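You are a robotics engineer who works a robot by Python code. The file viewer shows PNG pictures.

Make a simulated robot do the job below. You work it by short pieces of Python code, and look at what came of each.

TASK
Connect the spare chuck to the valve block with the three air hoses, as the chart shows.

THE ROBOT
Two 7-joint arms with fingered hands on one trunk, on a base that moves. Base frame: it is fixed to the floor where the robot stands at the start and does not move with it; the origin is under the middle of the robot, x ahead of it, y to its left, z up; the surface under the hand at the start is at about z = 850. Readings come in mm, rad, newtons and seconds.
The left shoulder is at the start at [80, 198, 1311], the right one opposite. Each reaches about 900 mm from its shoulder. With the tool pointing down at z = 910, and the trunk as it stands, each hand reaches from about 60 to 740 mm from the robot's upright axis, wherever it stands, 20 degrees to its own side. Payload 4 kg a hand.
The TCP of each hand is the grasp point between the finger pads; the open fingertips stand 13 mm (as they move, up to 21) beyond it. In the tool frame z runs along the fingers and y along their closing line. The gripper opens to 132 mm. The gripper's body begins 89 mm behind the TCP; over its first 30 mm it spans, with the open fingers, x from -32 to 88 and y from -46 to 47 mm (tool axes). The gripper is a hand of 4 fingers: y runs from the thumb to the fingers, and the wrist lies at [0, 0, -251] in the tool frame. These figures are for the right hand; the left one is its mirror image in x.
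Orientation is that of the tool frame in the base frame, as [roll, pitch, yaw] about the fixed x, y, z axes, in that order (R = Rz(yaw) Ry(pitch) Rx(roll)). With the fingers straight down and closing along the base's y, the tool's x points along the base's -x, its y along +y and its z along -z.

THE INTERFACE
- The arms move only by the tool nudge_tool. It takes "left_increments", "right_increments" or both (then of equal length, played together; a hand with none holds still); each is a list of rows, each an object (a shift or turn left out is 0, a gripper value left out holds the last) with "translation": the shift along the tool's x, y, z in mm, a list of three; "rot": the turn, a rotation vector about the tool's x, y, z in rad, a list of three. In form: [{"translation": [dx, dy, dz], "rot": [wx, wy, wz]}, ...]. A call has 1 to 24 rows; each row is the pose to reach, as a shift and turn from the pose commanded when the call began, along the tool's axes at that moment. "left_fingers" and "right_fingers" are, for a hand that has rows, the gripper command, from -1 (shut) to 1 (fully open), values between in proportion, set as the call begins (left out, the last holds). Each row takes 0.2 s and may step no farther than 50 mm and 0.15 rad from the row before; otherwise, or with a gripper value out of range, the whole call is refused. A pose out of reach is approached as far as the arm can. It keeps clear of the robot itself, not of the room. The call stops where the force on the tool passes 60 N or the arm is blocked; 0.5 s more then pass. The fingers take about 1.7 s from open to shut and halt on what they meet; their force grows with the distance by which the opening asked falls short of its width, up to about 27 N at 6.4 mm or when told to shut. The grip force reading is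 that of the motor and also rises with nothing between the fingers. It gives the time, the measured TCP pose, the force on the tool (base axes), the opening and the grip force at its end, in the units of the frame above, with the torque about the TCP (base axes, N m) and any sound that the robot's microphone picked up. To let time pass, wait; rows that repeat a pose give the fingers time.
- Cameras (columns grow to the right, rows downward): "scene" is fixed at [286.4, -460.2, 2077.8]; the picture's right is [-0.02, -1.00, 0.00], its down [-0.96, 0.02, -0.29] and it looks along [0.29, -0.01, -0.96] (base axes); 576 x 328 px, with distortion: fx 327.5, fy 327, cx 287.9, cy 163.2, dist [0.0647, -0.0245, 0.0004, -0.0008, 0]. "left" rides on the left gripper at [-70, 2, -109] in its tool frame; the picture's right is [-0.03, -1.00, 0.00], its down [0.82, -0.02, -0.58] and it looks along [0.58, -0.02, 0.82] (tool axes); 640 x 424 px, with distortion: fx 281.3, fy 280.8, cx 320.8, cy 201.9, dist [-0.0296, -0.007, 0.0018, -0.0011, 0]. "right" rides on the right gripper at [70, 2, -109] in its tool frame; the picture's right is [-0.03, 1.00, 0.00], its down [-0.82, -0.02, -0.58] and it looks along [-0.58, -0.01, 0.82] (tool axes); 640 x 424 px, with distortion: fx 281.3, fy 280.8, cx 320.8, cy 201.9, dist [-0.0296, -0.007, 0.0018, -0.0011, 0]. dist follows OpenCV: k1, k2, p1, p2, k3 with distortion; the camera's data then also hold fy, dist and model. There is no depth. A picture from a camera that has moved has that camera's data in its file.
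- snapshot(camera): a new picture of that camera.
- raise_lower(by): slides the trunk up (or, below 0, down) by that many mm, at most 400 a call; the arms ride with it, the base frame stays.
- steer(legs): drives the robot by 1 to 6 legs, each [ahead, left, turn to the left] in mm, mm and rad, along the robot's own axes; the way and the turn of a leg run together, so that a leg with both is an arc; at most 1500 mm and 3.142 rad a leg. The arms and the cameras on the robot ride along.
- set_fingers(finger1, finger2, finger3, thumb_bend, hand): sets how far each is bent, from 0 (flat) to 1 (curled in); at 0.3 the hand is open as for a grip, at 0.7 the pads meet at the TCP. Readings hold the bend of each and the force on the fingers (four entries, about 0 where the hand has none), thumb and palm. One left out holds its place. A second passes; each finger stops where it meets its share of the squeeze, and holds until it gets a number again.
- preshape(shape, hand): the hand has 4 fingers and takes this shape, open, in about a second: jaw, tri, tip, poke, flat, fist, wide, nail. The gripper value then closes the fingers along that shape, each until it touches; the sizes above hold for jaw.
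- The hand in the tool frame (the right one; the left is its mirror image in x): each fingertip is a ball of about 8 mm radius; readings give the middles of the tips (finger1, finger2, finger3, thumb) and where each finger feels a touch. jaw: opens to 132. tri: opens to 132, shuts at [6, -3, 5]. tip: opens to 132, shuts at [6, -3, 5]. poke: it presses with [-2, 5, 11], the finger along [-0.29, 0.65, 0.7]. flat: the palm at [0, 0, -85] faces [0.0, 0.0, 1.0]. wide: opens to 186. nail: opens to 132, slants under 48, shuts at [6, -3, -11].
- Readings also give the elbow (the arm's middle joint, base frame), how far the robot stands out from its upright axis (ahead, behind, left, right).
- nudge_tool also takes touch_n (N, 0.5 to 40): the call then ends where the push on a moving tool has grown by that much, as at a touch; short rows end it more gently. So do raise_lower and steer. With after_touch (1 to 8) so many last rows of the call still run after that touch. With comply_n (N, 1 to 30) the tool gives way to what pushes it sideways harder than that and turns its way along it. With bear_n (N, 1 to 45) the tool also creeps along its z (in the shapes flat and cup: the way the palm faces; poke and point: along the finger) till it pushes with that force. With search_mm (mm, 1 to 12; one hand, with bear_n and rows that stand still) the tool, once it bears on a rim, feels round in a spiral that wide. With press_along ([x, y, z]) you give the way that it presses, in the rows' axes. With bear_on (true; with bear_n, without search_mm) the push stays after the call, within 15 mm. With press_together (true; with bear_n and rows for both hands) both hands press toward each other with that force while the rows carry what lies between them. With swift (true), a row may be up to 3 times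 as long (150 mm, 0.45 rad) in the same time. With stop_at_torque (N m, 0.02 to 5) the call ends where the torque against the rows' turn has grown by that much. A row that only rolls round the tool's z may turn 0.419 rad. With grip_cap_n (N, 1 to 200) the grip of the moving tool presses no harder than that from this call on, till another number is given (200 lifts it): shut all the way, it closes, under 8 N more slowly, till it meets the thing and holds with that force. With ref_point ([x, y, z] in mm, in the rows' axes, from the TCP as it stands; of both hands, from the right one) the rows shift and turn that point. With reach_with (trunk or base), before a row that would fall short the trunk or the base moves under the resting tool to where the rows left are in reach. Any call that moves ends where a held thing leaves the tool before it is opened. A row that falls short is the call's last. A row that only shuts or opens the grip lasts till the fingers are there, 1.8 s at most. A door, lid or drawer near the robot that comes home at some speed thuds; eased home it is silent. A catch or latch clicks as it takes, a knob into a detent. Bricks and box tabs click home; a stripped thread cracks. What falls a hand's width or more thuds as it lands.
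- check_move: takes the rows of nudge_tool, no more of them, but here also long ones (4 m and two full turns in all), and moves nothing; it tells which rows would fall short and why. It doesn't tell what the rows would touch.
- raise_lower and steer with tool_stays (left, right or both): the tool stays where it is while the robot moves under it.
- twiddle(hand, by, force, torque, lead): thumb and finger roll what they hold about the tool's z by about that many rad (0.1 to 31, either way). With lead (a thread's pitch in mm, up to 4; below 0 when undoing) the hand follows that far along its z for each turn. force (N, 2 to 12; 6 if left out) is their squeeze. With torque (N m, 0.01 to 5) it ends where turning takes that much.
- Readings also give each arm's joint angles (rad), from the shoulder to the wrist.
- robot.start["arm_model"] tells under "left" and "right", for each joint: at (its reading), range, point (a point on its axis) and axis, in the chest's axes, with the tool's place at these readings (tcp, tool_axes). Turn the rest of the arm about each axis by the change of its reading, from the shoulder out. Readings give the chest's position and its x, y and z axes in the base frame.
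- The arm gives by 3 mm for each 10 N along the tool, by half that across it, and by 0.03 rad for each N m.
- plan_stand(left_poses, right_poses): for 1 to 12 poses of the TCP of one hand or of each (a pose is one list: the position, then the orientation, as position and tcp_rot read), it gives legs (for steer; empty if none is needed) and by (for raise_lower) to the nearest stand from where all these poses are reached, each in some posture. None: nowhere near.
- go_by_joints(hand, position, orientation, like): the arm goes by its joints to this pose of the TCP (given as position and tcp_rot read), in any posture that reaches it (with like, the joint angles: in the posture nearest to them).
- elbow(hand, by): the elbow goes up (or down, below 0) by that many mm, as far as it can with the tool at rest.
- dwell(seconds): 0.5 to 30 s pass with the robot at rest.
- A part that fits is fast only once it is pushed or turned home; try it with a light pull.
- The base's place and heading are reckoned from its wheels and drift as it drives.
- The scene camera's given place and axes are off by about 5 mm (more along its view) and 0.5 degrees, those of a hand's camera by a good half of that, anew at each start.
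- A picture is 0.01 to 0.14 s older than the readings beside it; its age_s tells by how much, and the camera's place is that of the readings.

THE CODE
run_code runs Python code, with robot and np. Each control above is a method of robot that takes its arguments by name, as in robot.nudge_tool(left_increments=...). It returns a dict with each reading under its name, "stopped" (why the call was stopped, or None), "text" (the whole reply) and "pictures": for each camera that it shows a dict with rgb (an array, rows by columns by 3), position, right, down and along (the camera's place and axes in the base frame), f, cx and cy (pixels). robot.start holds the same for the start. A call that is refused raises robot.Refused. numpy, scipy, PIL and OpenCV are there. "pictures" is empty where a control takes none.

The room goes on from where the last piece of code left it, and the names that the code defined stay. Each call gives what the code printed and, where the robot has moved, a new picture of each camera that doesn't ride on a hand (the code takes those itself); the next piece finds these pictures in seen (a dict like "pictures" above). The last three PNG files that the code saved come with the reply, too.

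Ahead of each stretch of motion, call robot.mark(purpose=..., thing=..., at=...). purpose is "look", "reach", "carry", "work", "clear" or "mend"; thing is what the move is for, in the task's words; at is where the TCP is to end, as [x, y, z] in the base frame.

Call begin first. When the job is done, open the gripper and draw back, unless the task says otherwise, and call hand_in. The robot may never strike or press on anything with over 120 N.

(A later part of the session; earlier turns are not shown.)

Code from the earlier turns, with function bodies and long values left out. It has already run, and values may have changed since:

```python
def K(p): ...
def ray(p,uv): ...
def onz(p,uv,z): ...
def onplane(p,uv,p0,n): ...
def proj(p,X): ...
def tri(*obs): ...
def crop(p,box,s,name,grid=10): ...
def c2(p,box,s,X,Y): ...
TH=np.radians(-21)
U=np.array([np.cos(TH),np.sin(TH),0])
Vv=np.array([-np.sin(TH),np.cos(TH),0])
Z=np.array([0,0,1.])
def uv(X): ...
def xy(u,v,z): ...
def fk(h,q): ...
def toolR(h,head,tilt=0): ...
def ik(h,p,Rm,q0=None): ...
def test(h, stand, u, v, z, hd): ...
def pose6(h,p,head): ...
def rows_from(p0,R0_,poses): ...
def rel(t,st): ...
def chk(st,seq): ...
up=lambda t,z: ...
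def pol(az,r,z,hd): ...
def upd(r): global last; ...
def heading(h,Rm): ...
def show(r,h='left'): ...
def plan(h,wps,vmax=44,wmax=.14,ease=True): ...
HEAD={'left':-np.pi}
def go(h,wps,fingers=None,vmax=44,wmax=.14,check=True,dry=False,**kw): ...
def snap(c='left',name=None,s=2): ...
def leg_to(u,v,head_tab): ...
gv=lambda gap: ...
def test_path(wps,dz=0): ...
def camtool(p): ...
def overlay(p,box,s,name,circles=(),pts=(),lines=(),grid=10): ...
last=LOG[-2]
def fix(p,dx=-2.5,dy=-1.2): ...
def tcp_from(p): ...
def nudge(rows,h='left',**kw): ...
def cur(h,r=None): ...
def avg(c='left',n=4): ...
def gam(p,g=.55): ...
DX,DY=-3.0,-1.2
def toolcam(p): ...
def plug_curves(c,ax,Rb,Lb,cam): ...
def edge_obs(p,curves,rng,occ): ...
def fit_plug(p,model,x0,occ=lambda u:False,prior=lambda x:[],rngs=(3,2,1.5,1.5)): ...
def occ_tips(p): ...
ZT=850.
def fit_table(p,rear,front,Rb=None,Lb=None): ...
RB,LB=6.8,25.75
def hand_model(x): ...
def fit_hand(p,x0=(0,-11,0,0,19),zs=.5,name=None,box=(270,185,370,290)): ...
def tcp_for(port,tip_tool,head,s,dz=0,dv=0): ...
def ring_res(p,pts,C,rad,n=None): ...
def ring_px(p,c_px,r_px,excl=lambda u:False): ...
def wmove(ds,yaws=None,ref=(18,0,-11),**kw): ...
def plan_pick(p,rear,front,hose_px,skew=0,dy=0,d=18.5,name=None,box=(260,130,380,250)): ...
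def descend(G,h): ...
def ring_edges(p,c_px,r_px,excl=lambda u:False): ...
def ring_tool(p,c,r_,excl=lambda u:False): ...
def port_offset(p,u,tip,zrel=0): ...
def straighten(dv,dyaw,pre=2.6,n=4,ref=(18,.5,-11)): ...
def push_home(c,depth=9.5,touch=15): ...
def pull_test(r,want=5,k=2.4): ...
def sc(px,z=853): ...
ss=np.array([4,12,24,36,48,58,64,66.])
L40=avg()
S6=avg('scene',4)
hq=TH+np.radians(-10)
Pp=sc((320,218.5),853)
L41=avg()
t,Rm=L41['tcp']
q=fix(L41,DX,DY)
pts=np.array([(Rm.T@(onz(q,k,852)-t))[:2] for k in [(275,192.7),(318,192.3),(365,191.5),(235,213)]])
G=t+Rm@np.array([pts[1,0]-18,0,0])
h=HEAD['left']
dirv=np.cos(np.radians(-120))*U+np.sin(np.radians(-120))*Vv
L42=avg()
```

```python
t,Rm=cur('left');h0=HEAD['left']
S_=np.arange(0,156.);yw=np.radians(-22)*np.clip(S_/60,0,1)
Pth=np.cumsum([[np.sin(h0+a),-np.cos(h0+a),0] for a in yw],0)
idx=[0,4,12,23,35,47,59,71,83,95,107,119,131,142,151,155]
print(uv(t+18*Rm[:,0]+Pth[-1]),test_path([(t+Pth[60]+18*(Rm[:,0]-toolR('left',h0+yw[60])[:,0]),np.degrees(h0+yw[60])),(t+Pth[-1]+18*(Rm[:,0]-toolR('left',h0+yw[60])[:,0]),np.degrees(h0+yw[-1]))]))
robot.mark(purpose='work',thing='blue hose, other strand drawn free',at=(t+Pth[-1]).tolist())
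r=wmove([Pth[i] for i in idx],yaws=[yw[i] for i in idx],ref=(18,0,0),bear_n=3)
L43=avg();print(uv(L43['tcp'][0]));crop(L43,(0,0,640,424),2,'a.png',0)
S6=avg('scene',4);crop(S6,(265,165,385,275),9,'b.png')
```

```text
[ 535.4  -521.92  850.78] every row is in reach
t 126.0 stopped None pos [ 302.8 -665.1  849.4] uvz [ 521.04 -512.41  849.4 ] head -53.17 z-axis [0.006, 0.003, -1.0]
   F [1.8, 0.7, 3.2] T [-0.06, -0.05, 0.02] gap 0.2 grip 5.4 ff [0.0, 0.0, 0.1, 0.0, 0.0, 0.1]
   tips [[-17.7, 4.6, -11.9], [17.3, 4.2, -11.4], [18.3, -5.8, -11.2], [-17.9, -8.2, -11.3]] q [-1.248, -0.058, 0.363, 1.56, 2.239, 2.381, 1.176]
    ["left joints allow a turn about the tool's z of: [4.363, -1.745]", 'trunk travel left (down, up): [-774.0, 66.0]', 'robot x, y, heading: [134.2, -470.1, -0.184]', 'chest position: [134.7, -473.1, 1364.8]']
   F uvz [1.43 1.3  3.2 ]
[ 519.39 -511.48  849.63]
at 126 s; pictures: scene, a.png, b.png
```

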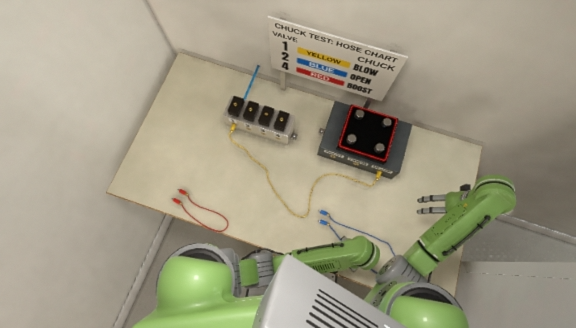

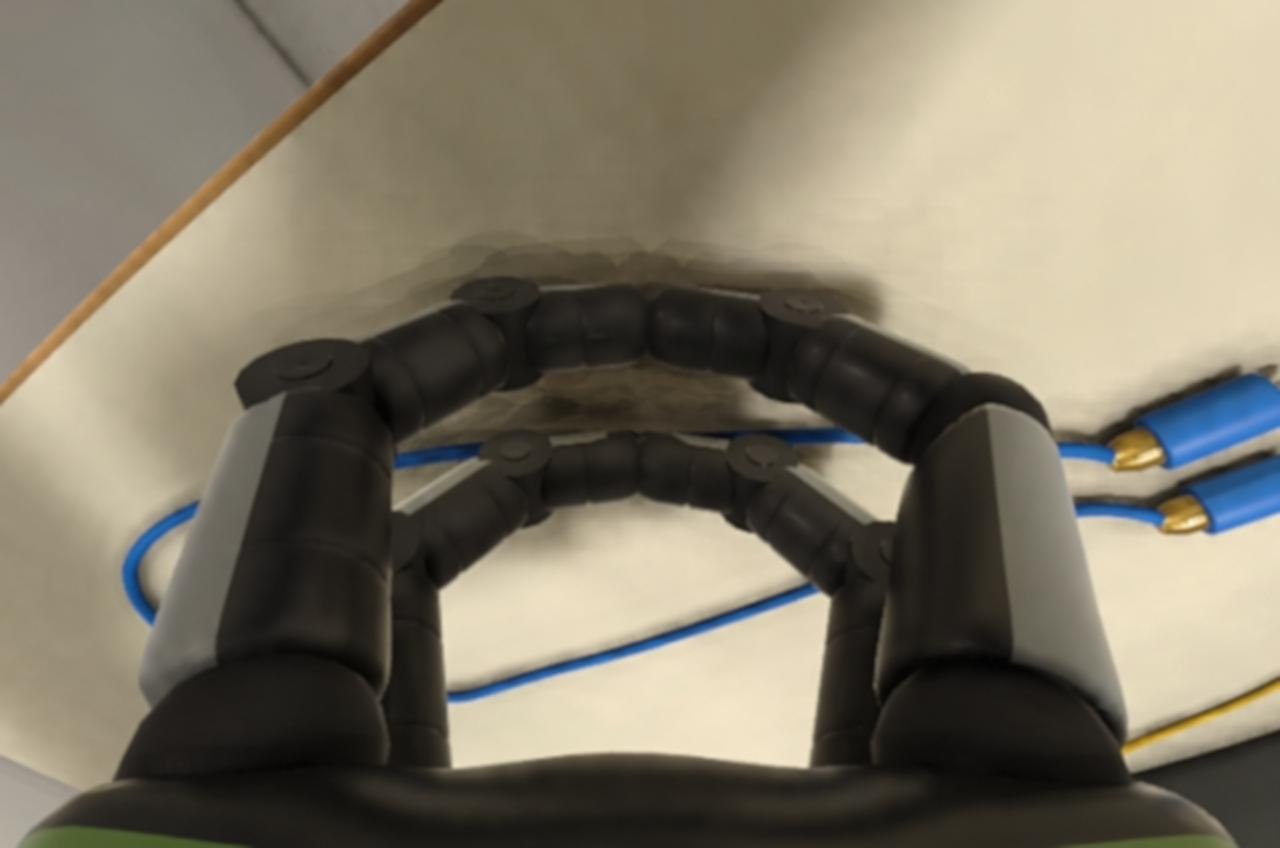

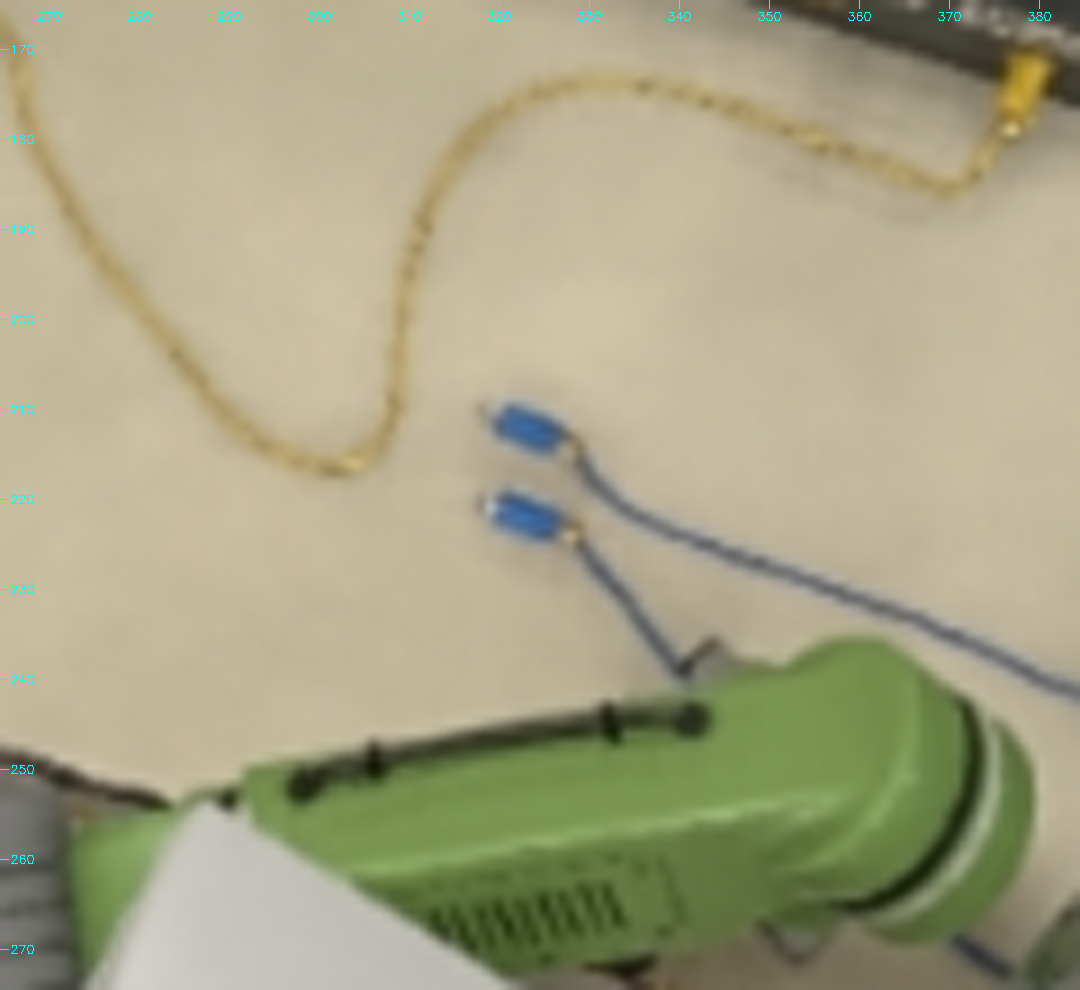

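```python
t,Rm=cur('left');h0=HEAD['left']
S_=np.arange(0,43.);yw=np.radians(-26)*np.clip(S_/30,0,1)
Pth=np.cumsum([[np.sin(h0+a),-np.cos(h0+a),0] for a in yw],0)
idx=[3,9,16,23,30,37,42]
pth=[(t+Pth[i]+18*(Rm[:,0]-toolR('left',h0+yw[i])[:,0]),np.degrees(h0+yw[i])) for i in idx]
txt=test_path(pth);print(uv(pth[-1][0]),txt)
if 'every row' in txt:
    robot.mark(purpose='work',thing='blue hose, plugs set apart',at=pth[-1][0].tolist())
    r=wmove([Pth[i] for i in idx],yaws=[yw[i] for i in idx],ref=(18,0,0),bear_n=3)
    L43=avg();print(uv(L43['tcp'][0]));crop(L43,(0,0,640,424),2,'a.png',0)
    S6=avg('scene',4);crop(S6,(265,165,385,275),9,'b.png')
```

```text
[ 493.15 -533.76  849.61] left hand would fall short: row 7 (row 7: the arm would meet the other arm; short by 6.0 mm and 0.0 rad; the last pose is in reach with the trunk moved by 50.0 mm; with reach_with the robot looks for
at 126 s; pictures: scene
```

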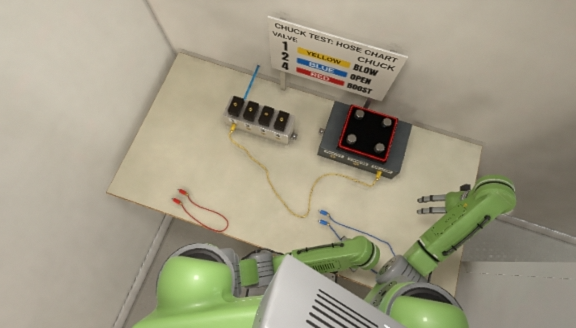

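```python
S_=np.arange(0,37.);yw=np.radians(-35)*np.clip(S_/22,0,1)
Pth=np.cumsum([[np.sin(h0+a),-np.cos(h0+a),0] for a in yw],0)
idx=[2,6,11,16,21,27,33,36]
pth=[(t+Pth[i]+18*(Rm[:,0]-toolR('left',h0+yw[i])[:,0]),np.degrees(h0+yw[i])) for i in idx]
txt=test_path(pth);print(uv(pth[-1][0]),txt)
if 'every row' in txt:
    robot.mark(purpose='work',thing='blue hose, plugs set apart',at=pth[-1][0].tolist())
    r=wmove([Pth[i] for i in idx],yaws=[yw[i] for i in idx],ref=(18,0,0),bear_n=3)
    L43=avg();print(uv(L43['tcp'][0]));crop(L43,(0,0,640,424),2,'a.png',0)
    S6=avg('scene',4);crop(S6,(265,165,385,275),9,'b.png')
```

```text
[ 497.49 -524.54  849.61] every row is in reach
t 128.3 stopped None pos [ 276.7 -669.4  848.5] uvz [ 498.21 -525.78  848.5 ] head -88.01 z-axis [0.006, -0.001, -1.0]
   F [1.5, -0.4, 3.4] T [-0.05, 0.0, 0.06] gap 0.2 grip 5.0 ff [0.1, 0.0, 0.0, 0.0, 0.0, 0.1]
   tips [[-17.7, 4.6, -11.9], [17.3, 4.2, -11.4], [18.3, -5.8, -11.2], [-17.9, -8.2, -11.3]] q [-1.314, -0.087, 0.422, 1.522, 2.258, 2.353, 0.653]
    ["left joints allow a turn about the tool's z of: [3.84, -2.269]", 'trunk travel left (down, up): [-774.0, 66.0]', 'robot x, y, heading: [134.2, -470.1, -0.184]', 'chest position: [134.6, -473.3, 1364.8]']
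   F uvz [1.54 0.16 3.4 ]
[ 500.42 -525.31  850.12]
at 128 s; pictures: scene, a.png, b.png
```

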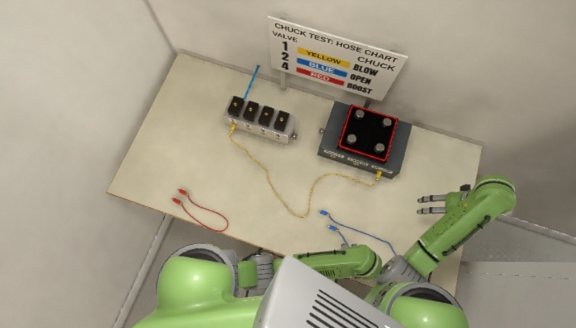

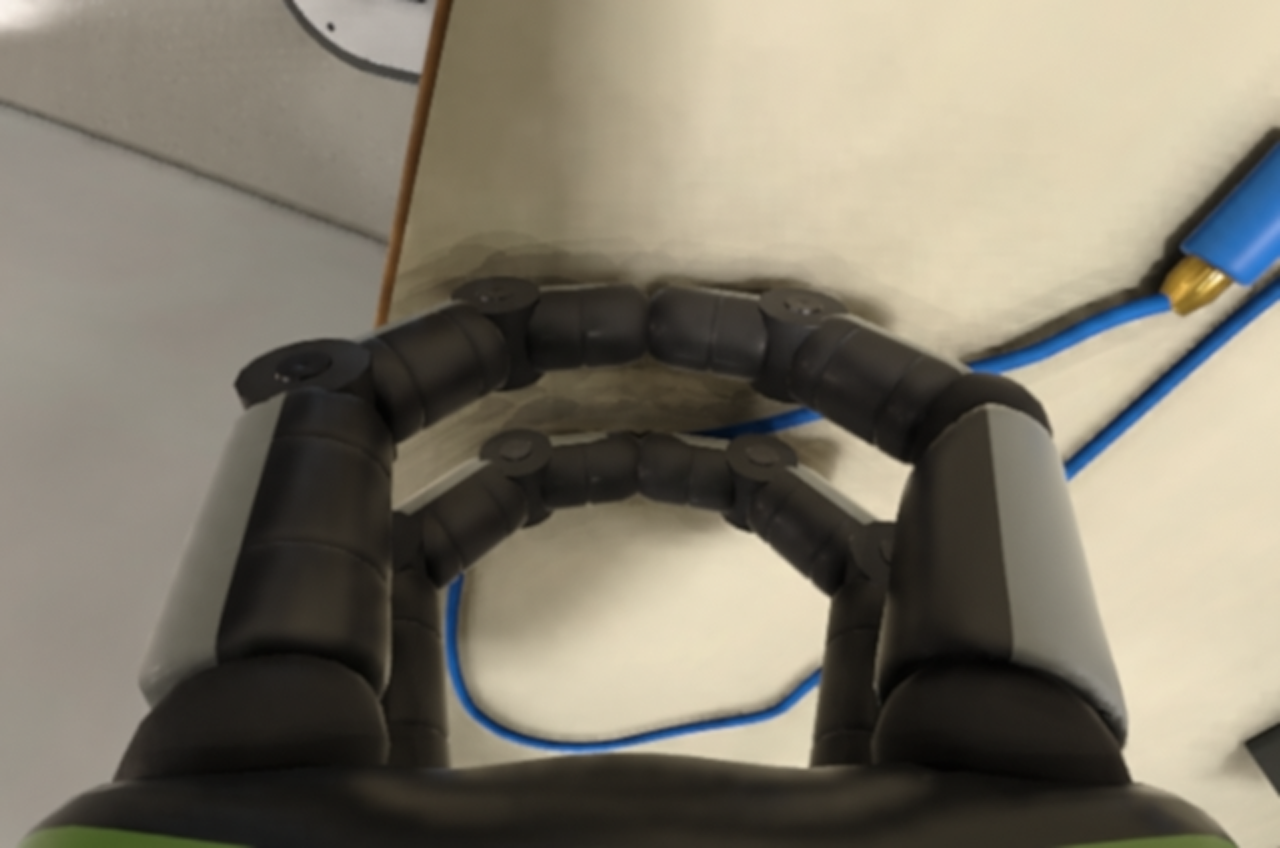

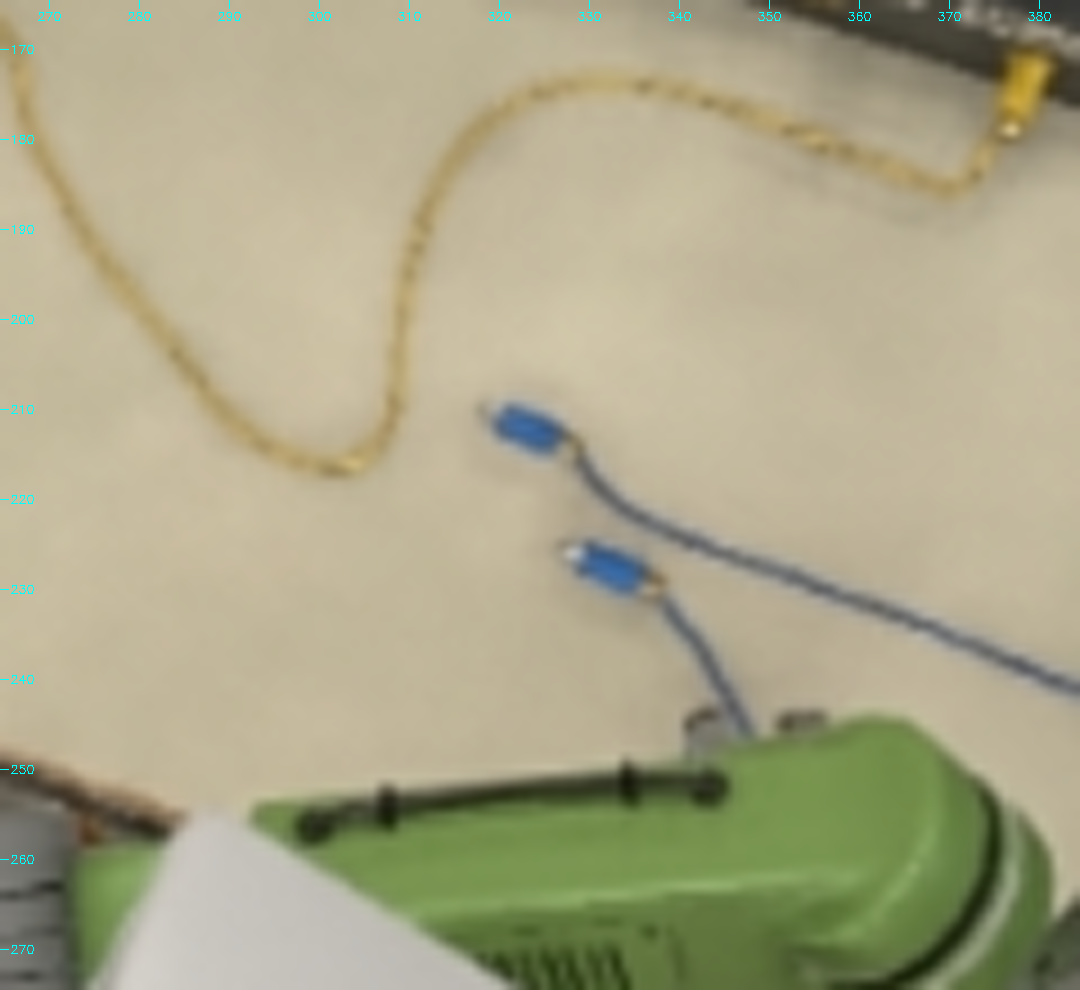

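```python
S=avg('scene',4)
crop(S,(220,130,460,300),5,'s.png',20)
L=avg('left',3)
crop(L,(0,0,640,424),2,'l.png',40)
print(cur('left'),HEAD)
```

```text
(array([ 278.93, -669.76,  850.12]), array([[ 0.04, -1.  ,  0.01],
       [-1.  , -0.04,  0.  ],
       [ 0.  , -0.01, -1.  ]])) {'left': np.float64(-1.5360000000000003)}
at 128 s; pictures: s.png, l.png
```

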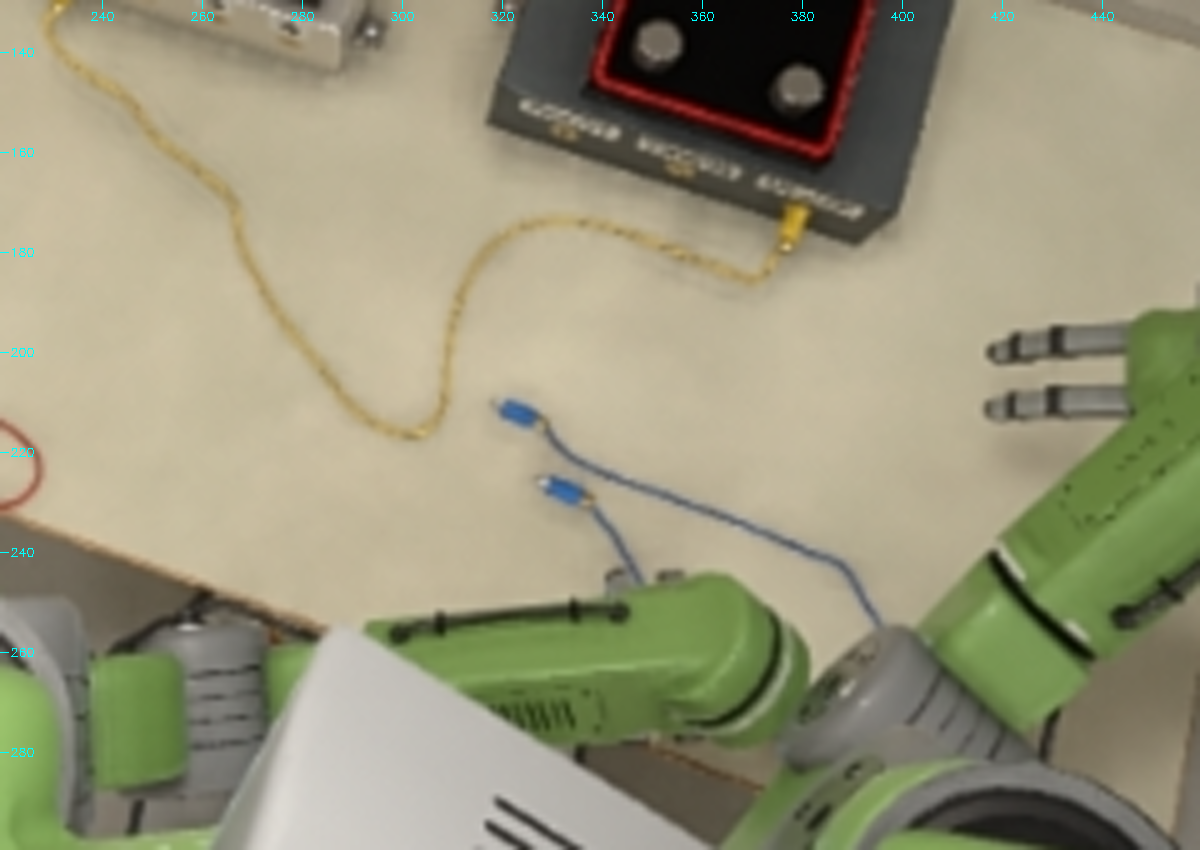

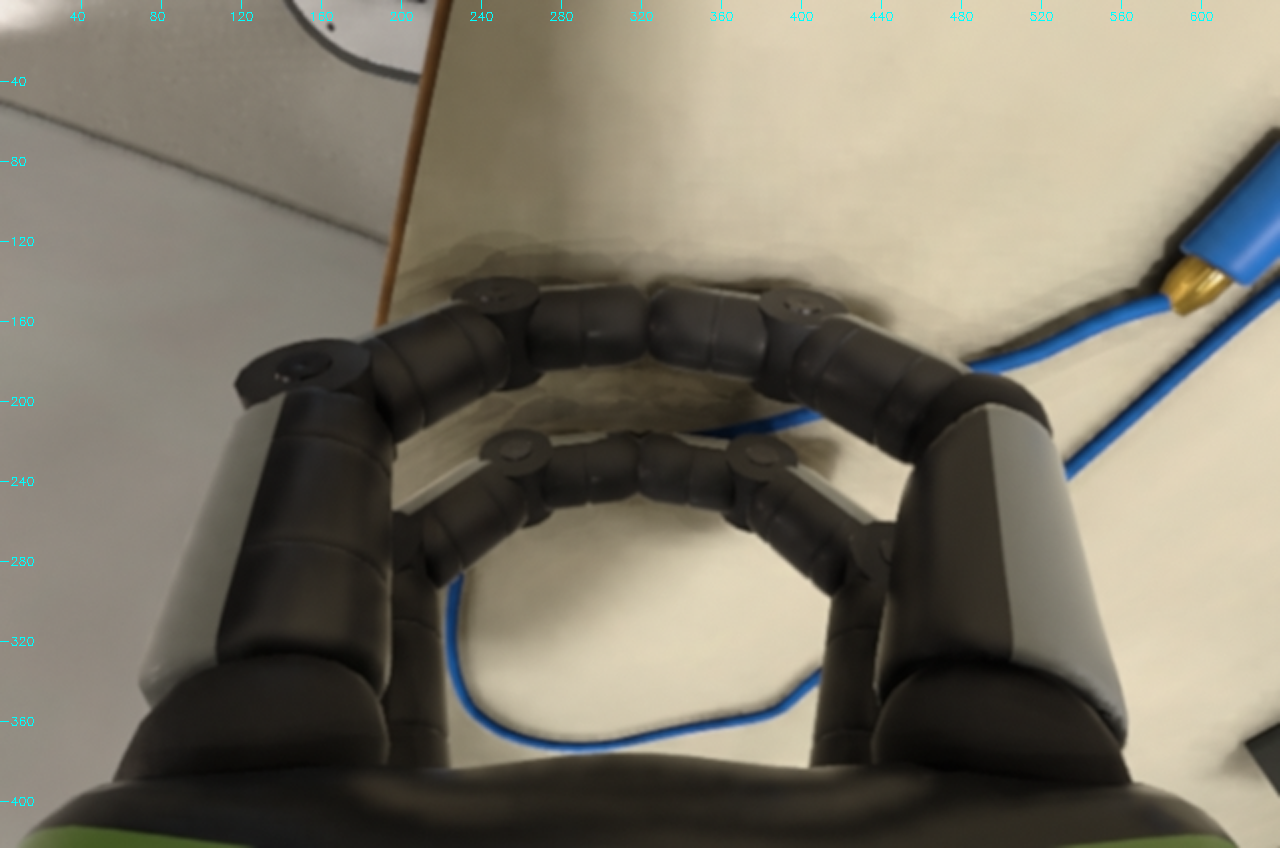

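```python
crop(S,(305,200,365,255),16,'s.png',5)
crop(S,(120,130,260,260),8,'s2.png',10)
print(last['text'])
print(DX,DY,RB,LB,ZT)
```

```text
time: 128.3
left_position: [276.7, -669.4, 848.5]
left_tcp_rot: [-3.136, -0.001, -1.536]
left_wrist_force: [1.5, -0.4, 3.4]
left_wrist_torque: [-0.05, 0.0, 0.06]
left_finger_gap: 0.2
left_grasp_force: 5.0
left_shape: nail
left_bend: [0.76, 0.76, 0.75, 0.86]
left_finger forces: [0.1, 0.0, 0.0, 0.0, 0.0, 0.1]
left_fingertips: [[-17.7, 4.6, -11.9], [17.3, 4.2, -11.4], [18.3, -5.8, -11.2], [-17.9, -8.2, -11.3]]
left_joint angles: [-1.314, -0.087, 0.422, 1.522, 2.258, 2.353, 0.653]
left_elbow: [251.1, -364.0, 1051.2]
right_position: [428.0, -948.7, 1035.7]
right_tcp_rot: [3.14, 0.001, 2.958]
right_wrist_force: [-0.2, -0.3, 0.6]
right_wrist_torque: [-0.01, 0.02, 0.01]
right_finger_gap: 131.9
right_grasp_force: 0.0
right_shape: jaw
right_bend: [0.3, 0.3, 0.3, 0.3]
right_finger forces: [0.0, 0.0, 0.0, 0.0, 0.1, 0.1]
right_fingertips: [[18.4, 73.4, 4.4], [-17.6, 74.4, 4.8], [-17.8, -73.8, 4.4], [17.8, -73.9, 5.2]]
right_joint angles: [0.634, -0.543, 1.662, 0.93, 1.89, 2.813, -0.314]
right_elbow: [229.0, -737.5, 1183.1]
left joints allow a turn about the tool's z of: [3.84, -2.269]
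trunk travel left (down, up): [-774.0, 66.0]
robot x, y, heading: [134.2, -470.1, -0.184]
stands out: [434.0, 275.0, 285.0, 499.0]
chest position: [134.6, -473.3, 1364.8]
chest axes: [[0.9834, -0.1816, -0.001], [0.1817, 0.9834, 0.0011], [0.0008, -0.0012, 1.0]]
-3.0 -1.2 6.8 25.75 850.0
at 128 s; pictures: s.png, s2.png
```

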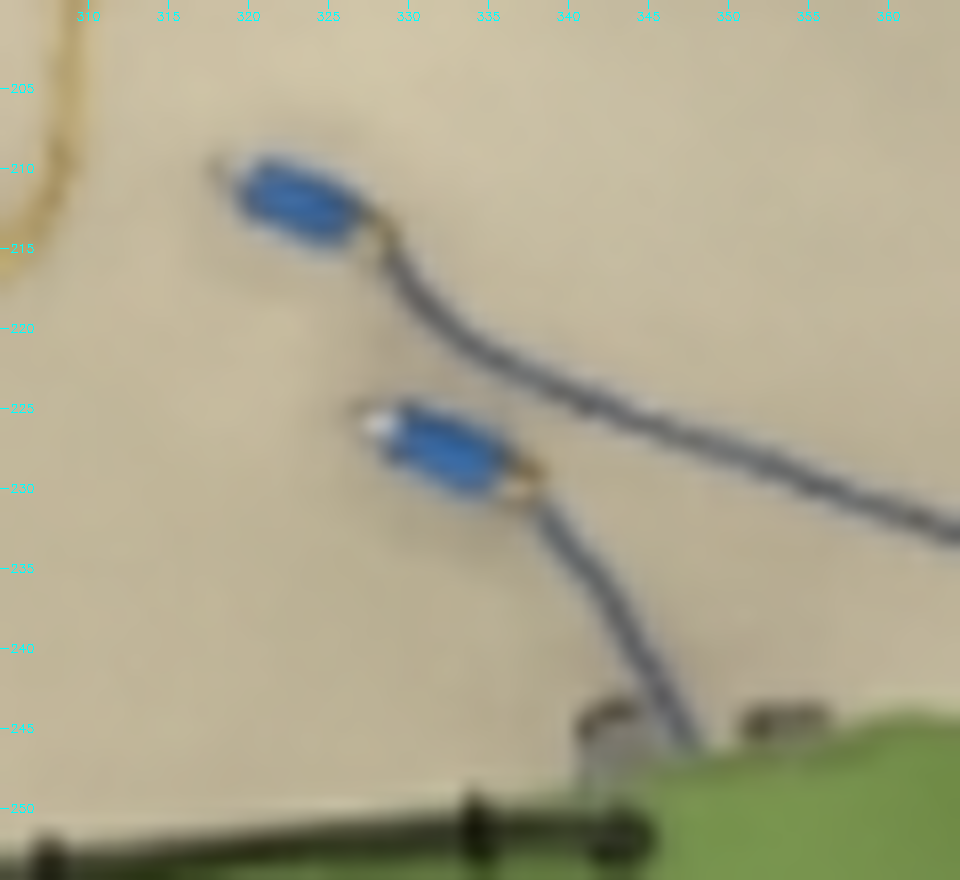

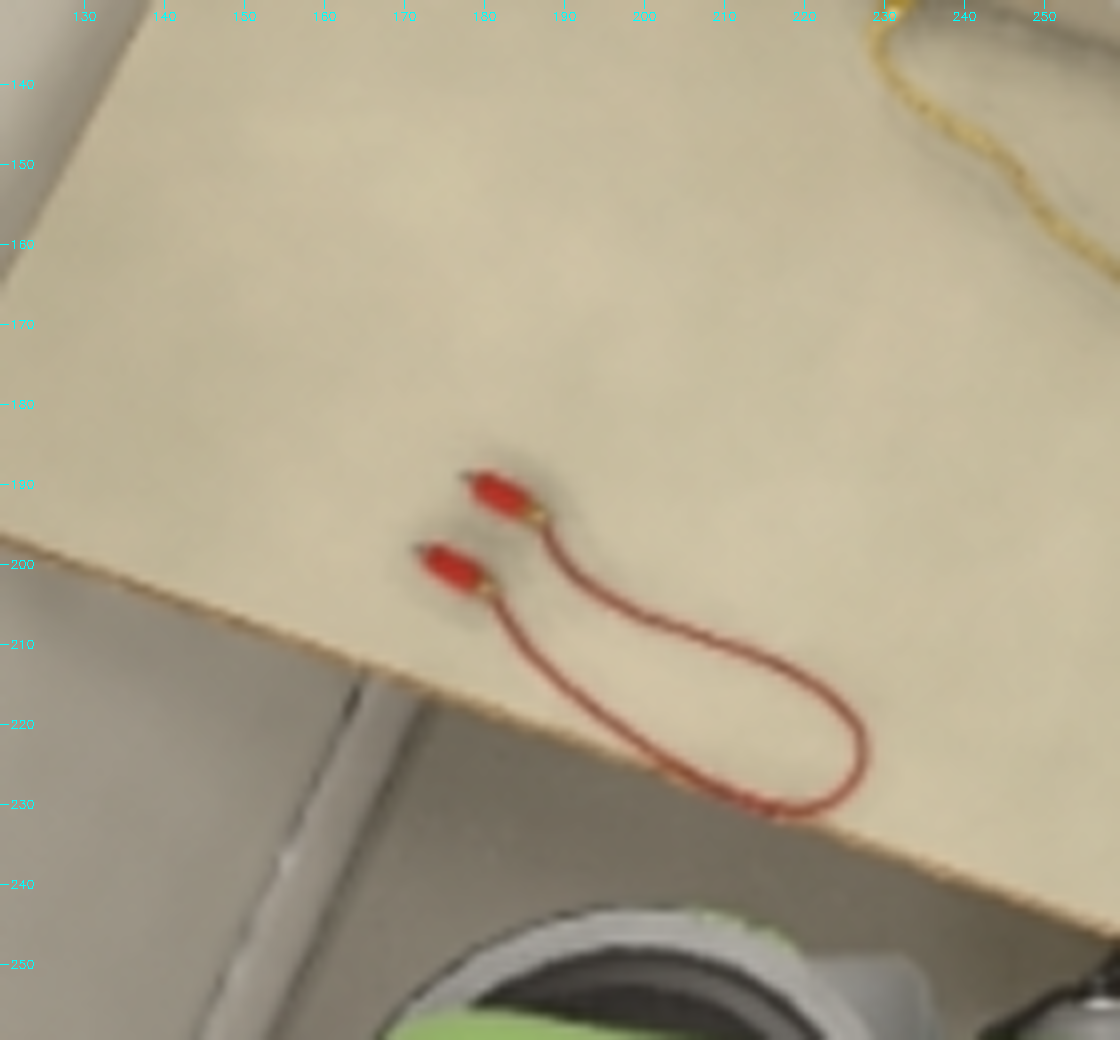

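```python
q=fix(L,DX,DY)
for k in [(582,150),(520,175),(480,182),(410,205),(350,215),(229,292),(226,330),(245,363),(290,374),(390,355),(410,338),(535,236),(638,145)]:
    print(k,uv(onz(q,k,852)).round(0))
print('b1 rear',uv(onz(q,(606,130),857)),'edge',uv(onz(q,(195,160),850)),uv(onz(q,(220,5),850)))
for k in [(319.7,210.7),(326.6,213.3),(328.5,214),(330,218),(333,221),(337,223),(345,226),(329,226.2),(336,229),(337.5,229.7),(341,235),(345,242)]:
    print(k,sc(k,855).round(0))
t,Rm=cur('left')
for du,dv in [(-25,0),(-25,-10),(-20,-20),(-15,-25),(0,-30),(-35,0)]:
    print(du,dv,test_path([(t+U*du*s+Vv*dv*s,np.degrees(HEAD['left'])) for s in (.33,.66,1)]))
```

```text
(582, 150) [ 594. -460.  852.]
(520, 175) [ 579. -481.  852.]
(480, 182) [ 564. -491.  852.]
(410, 205) [ 543. -515.  852.]
(350, 215) [ 520. -532.  852.]
(229, 292) [ 481. -614.  852.]
(226, 330) [ 490. -657.  852.]
(245, 363) [ 515. -699.  852.]
(290, 374) [ 555. -702.  852.]
(390, 355) [ 614. -641.  852.]
(410, 338) [ 614. -614.  852.]
(535, 236) [ 616. -504.  852.]
(638, 145) [ 617. -446.  852.]
b1 rear [ 590.18 -449.38  857.  ] edge [ 445.7  -534.11  850.  ] [ 442.18 -474.61  850.  ]
(319.7, 210.7) [ 630. -373.  855.]
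(326.6, 213.3) [ 630. -400.  855.]
(328.5, 214) [ 630. -408.  855.]
(330, 218) [ 618. -417.  855.]
(333, 221) [ 611. -431.  855.]
(337, 223) [ 610. -447.  855.]
(345, 226) [ 609. -477.  855.]
(329, 226.2) [ 588. -423.  855.]
(336, 229) [ 588. -450.  855.]
(337.5, 229.7) [ 587. -455.  855.]
(341, 235) [ 574. -473.  855.]
(345, 242) [ 555. -493.  855.]
-25 0 every row is in reach
-25 -10 left hand would fall short: row 2, 3 (row 2: the arm would meet the other arm; short by 6.0 mm and 0.0 rad; the last pose is in reach with the trunk moved by 50.0 mm; with reach_with the robot looks f
-20 -20 left hand would fall short: row 1, 2, 3 (row 1: the arm would meet the other arm; short by 4.0 mm and 0.0 rad; the last pose is in reach with the trunk moved by 50.0 mm; with reach_with the robot look
-15 -25 left hand would fall short: row 1, 2, 3 (row 1: the arm would meet the other arm; short by 5.0 mm and 0.0 rad; the last pose is in reach with the trunk moved by 50.0 mm; with reach_with the robot look
0 -30 left hand would fall short: row 1, 2, 3 (row 1: the arm would meet the other arm; short by 6.0 mm and 0.0 rad; the last pose is in reach with the trunk moved by 50.0 mm; with reach_with the robot look
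-35 0 every row is in reach
at 128 s; pictures: scene
```

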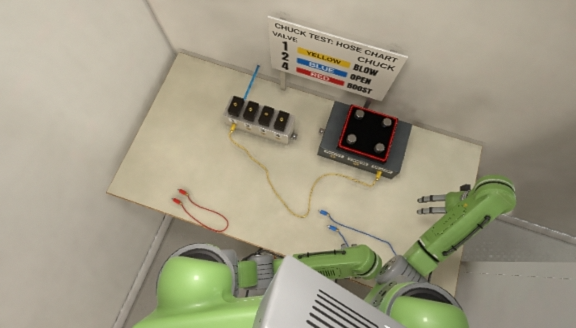

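```python
THING='blue hose, plug for OPEN'
h=np.radians(63)
G=xy(627.5,-410,888)
wps=[(xy(506,-518,866),np.radians(-87)),(xy(560,-465,888),np.radians(-45)),(xy(610,-425,892),np.radians(20)),(G,h)]
go('left',wps,dry=True)
robot.mark(purpose='reach',thing=THING,at=G.tolist())
r=go('left',wps,fingers=gv(23),wmax=.145)
L=avg();crop(L,(200,80,440,300),5,'l.png',20)
```

```text
21 left hand would fall short: row 1, 2, 3 (row 1: the arm would meet the other arm; short by 17.0 mm and 0.017 rad; another posture of the arm reaches the last pose; with reach_with the robot looks for a place from which the rows are in reach)
left fingertips at the last pose, as now bent (base frame): [[432.0, -625.0, 898.0], [449.0, -593.0, 898.0], [440.0, -589.0, 898.0], [422.0, -620.0, 898.0]]
NOT RUN left hand would fall short: row 1, 2, 3 (row 1: the arm would meet the other arm; short by 18.0 mm and 0.017 rad; another posture of the arm reaches the last pose; with reach_with the robot looks for a place from which the rows are in reach)
left fingertips at the last pose, as now bent (base frame): [[432.0, -625.0, 898.0], [449.0, -593.0, 898.0], [440.0, -589.0, 898.0], [422.0, -620.0, 898.0]]
at 128 s; pictures: scene, l.png
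```

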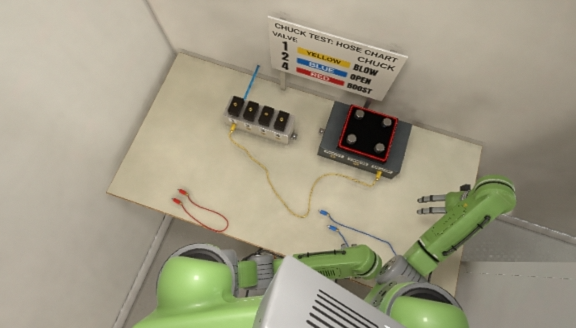

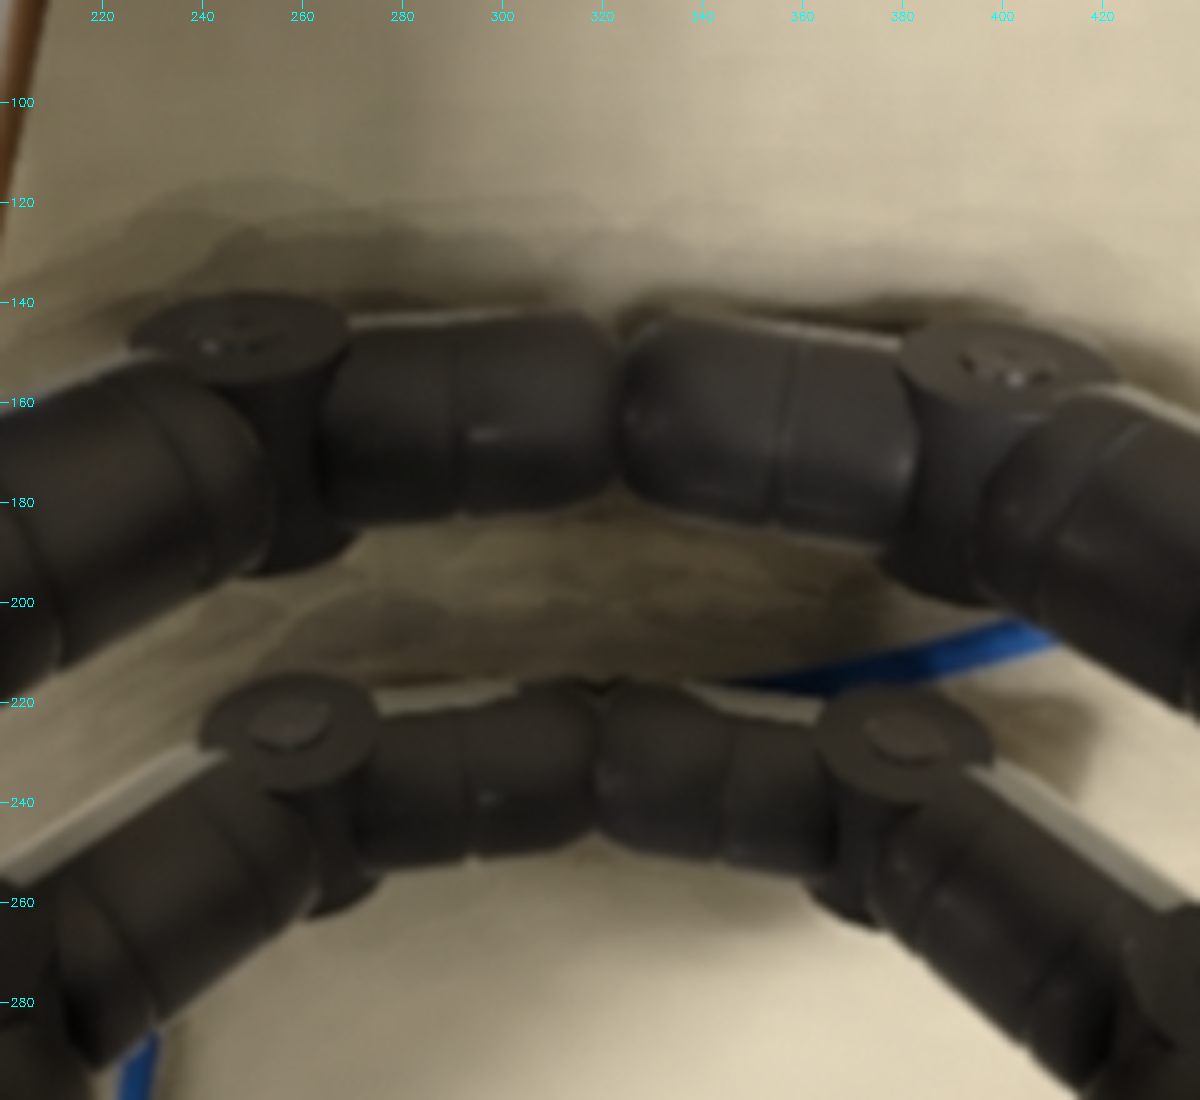

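```python
t,Rm=cur('left');print(uv(t))
for du,dv,dz in [(0,0,6),(0,6,6),(0,10,6),(5,10,7),(0,15,8),(-5,10,8),(0,20,10),(10,20,10),(0,30,14),(10,30,14),(20,30,14)]:
    print(du,dv,dz,test_path([(t+U*du+Vv*dv+Z*dz,-88)])[:120])
```

```text
[ 500.42 -525.31  850.12]
0 0 6 left hand would fall short: row 1 (row 1: the arm would meet the other arm; short by 4.0 mm and 0.0 rad; another posture
0 6 6 every row is in reach
0 10 6 every row is in reach
5 10 7 every row is in reach
0 15 8 every row is in reach
-5 10 8 every row is in reach
0 20 10 every row is in reach
10 20 10 every row is in reach
0 30 14 every row is in reach
10 30 14 every row is in reach
20 30 14 every row is in reach
at 128 s; pictures: scene
```

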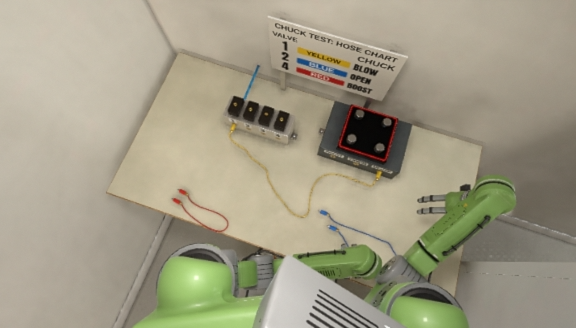

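```python
wps=[(xy(502,-513,860),np.radians(-88)),(xy(515,-488,875),np.radians(-80)),(xy(560,-452,888),np.radians(-40)),(xy(610,-420,891),np.radians(20)),(G,h)]
robot.mark(purpose='reach',thing=THING,at=G.tolist())
r=go('left',wps,fingers=gv(23),wmax=.145)
L=avg();crop(L,(200,80,440,300),5,'l.png',20)
```

```text
t 133.1 stopped None pos [ 438.3 -608.1  887. ] uvz [ 627.11 -410.64  887.  ] head 62.91 z-axis [0.001, -0.002, -1.0]
   F [0.0, 0.2, -0.2] T [0.01, 0.02, -0.02] gap 21.9 grip 0.0 ff [0.1, 0.0, 0.0, 0.0, 0.0, 0.0]
   tips [[-17.2, 20.0, -11.3], [18.5, 19.3, -10.4], [18.0, -19.3, -11.0], [-18.1, -20.3, -11.3]] q [-0.848, 0.028, 0.188, 1.798, 1.998, 2.693, 2.555]
    ["left joints allow a turn about the tool's z of: [5.934, -0.524]", 'trunk travel left (down, up): [-774.0, 66.0]', 'robot x, y, heading: [134.2, -470.1, -0.184]', 'chest position: [134.9, -473.3, 1364.7]']
at 133 s; pictures: scene, l.png
```

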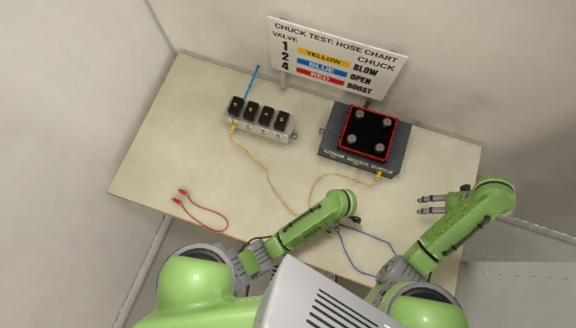

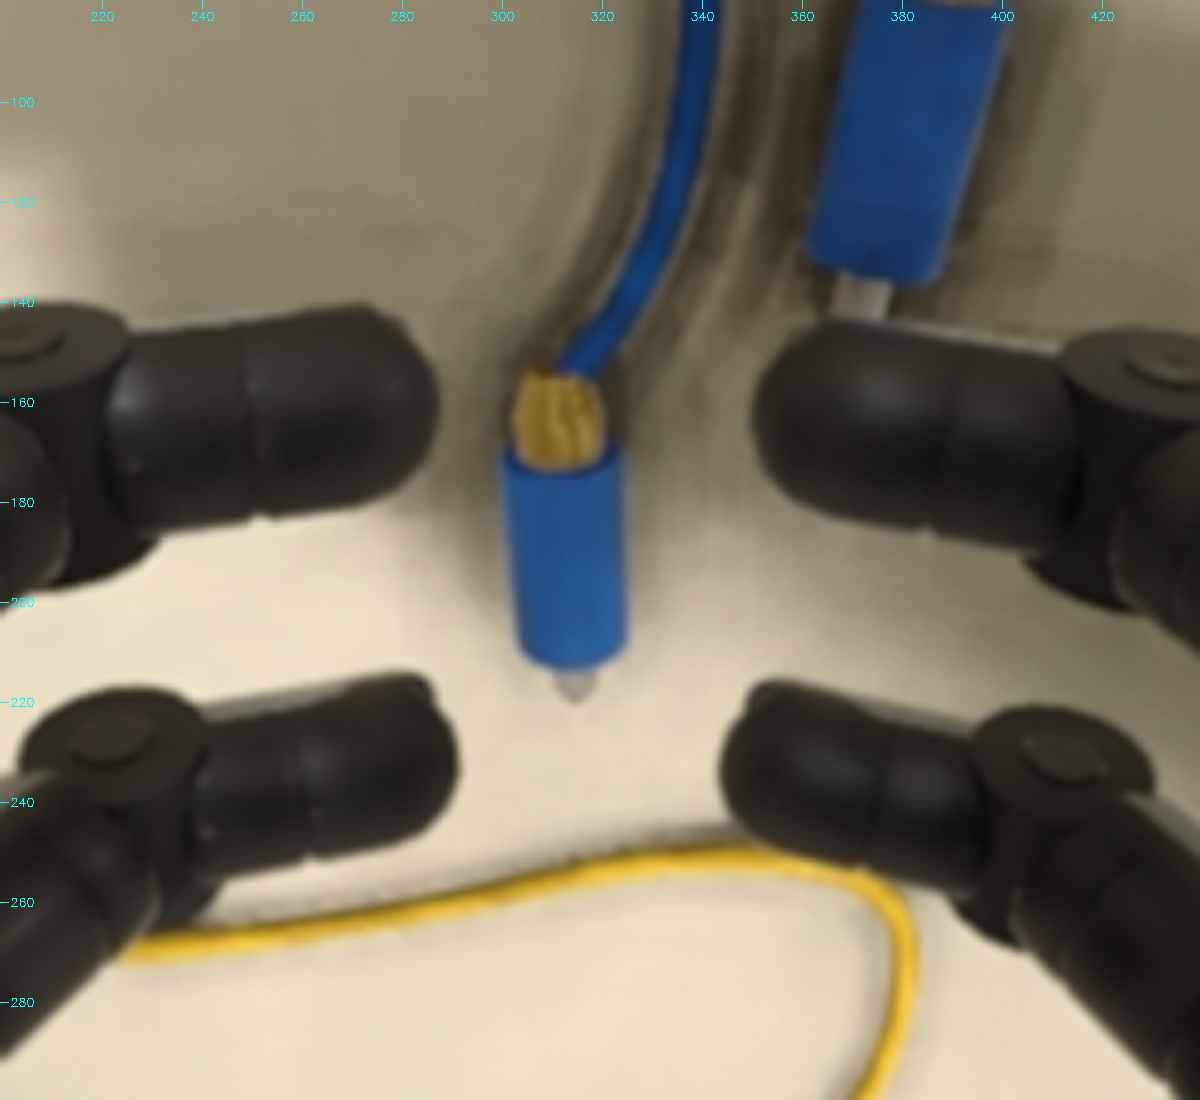

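```python
G,h=plan_pick(L,(311.5,174),(314,213),[(315,153),(323,143),(331,128),(337,110),(339,85),(375,135),(361,128),(388,132),(386,82),(371,146)],skew=0,dy=0,name='l.png',box=(270,80,410,230))
print(uv(G))
Rn=toolR('left',h)
q=fix(L,DX,DY)
for k in [(375,131),(386,80),(370,150)]:
    print(Rn.T@(onz(q,k,857)-G), uv(onz(q,k,857)))
```

```text
plug front [ 630.23 -377.66  856.8 ] head 66.8 rms 0.19 G [ 438.64 -611.97  856.8 ] hand head 66.8
  points in new tool frame [[2.4, -2.2], [-3.3, -6.8], [-11.6, -11.3], [-20.9, -14.5], [-33.0, -15.5], [-6.8, -34.6], [-10.9, -27.0], [-8.2, -41.4], [-33.6, -38.0], [-0.5, -32.9]]
[ 628.82 -414.13  856.8 ]
[-10.6  -33.66  -0.2 ] [ 594.77 -423.42  857.  ]
[-35.34 -37.06  -0.2 ] [ 590.42 -448.02  857.  ]
[ -0.04 -31.74  -0.2 ] [ 597.1  -412.95  857.  ]
at 133 s; pictures: l.png
```

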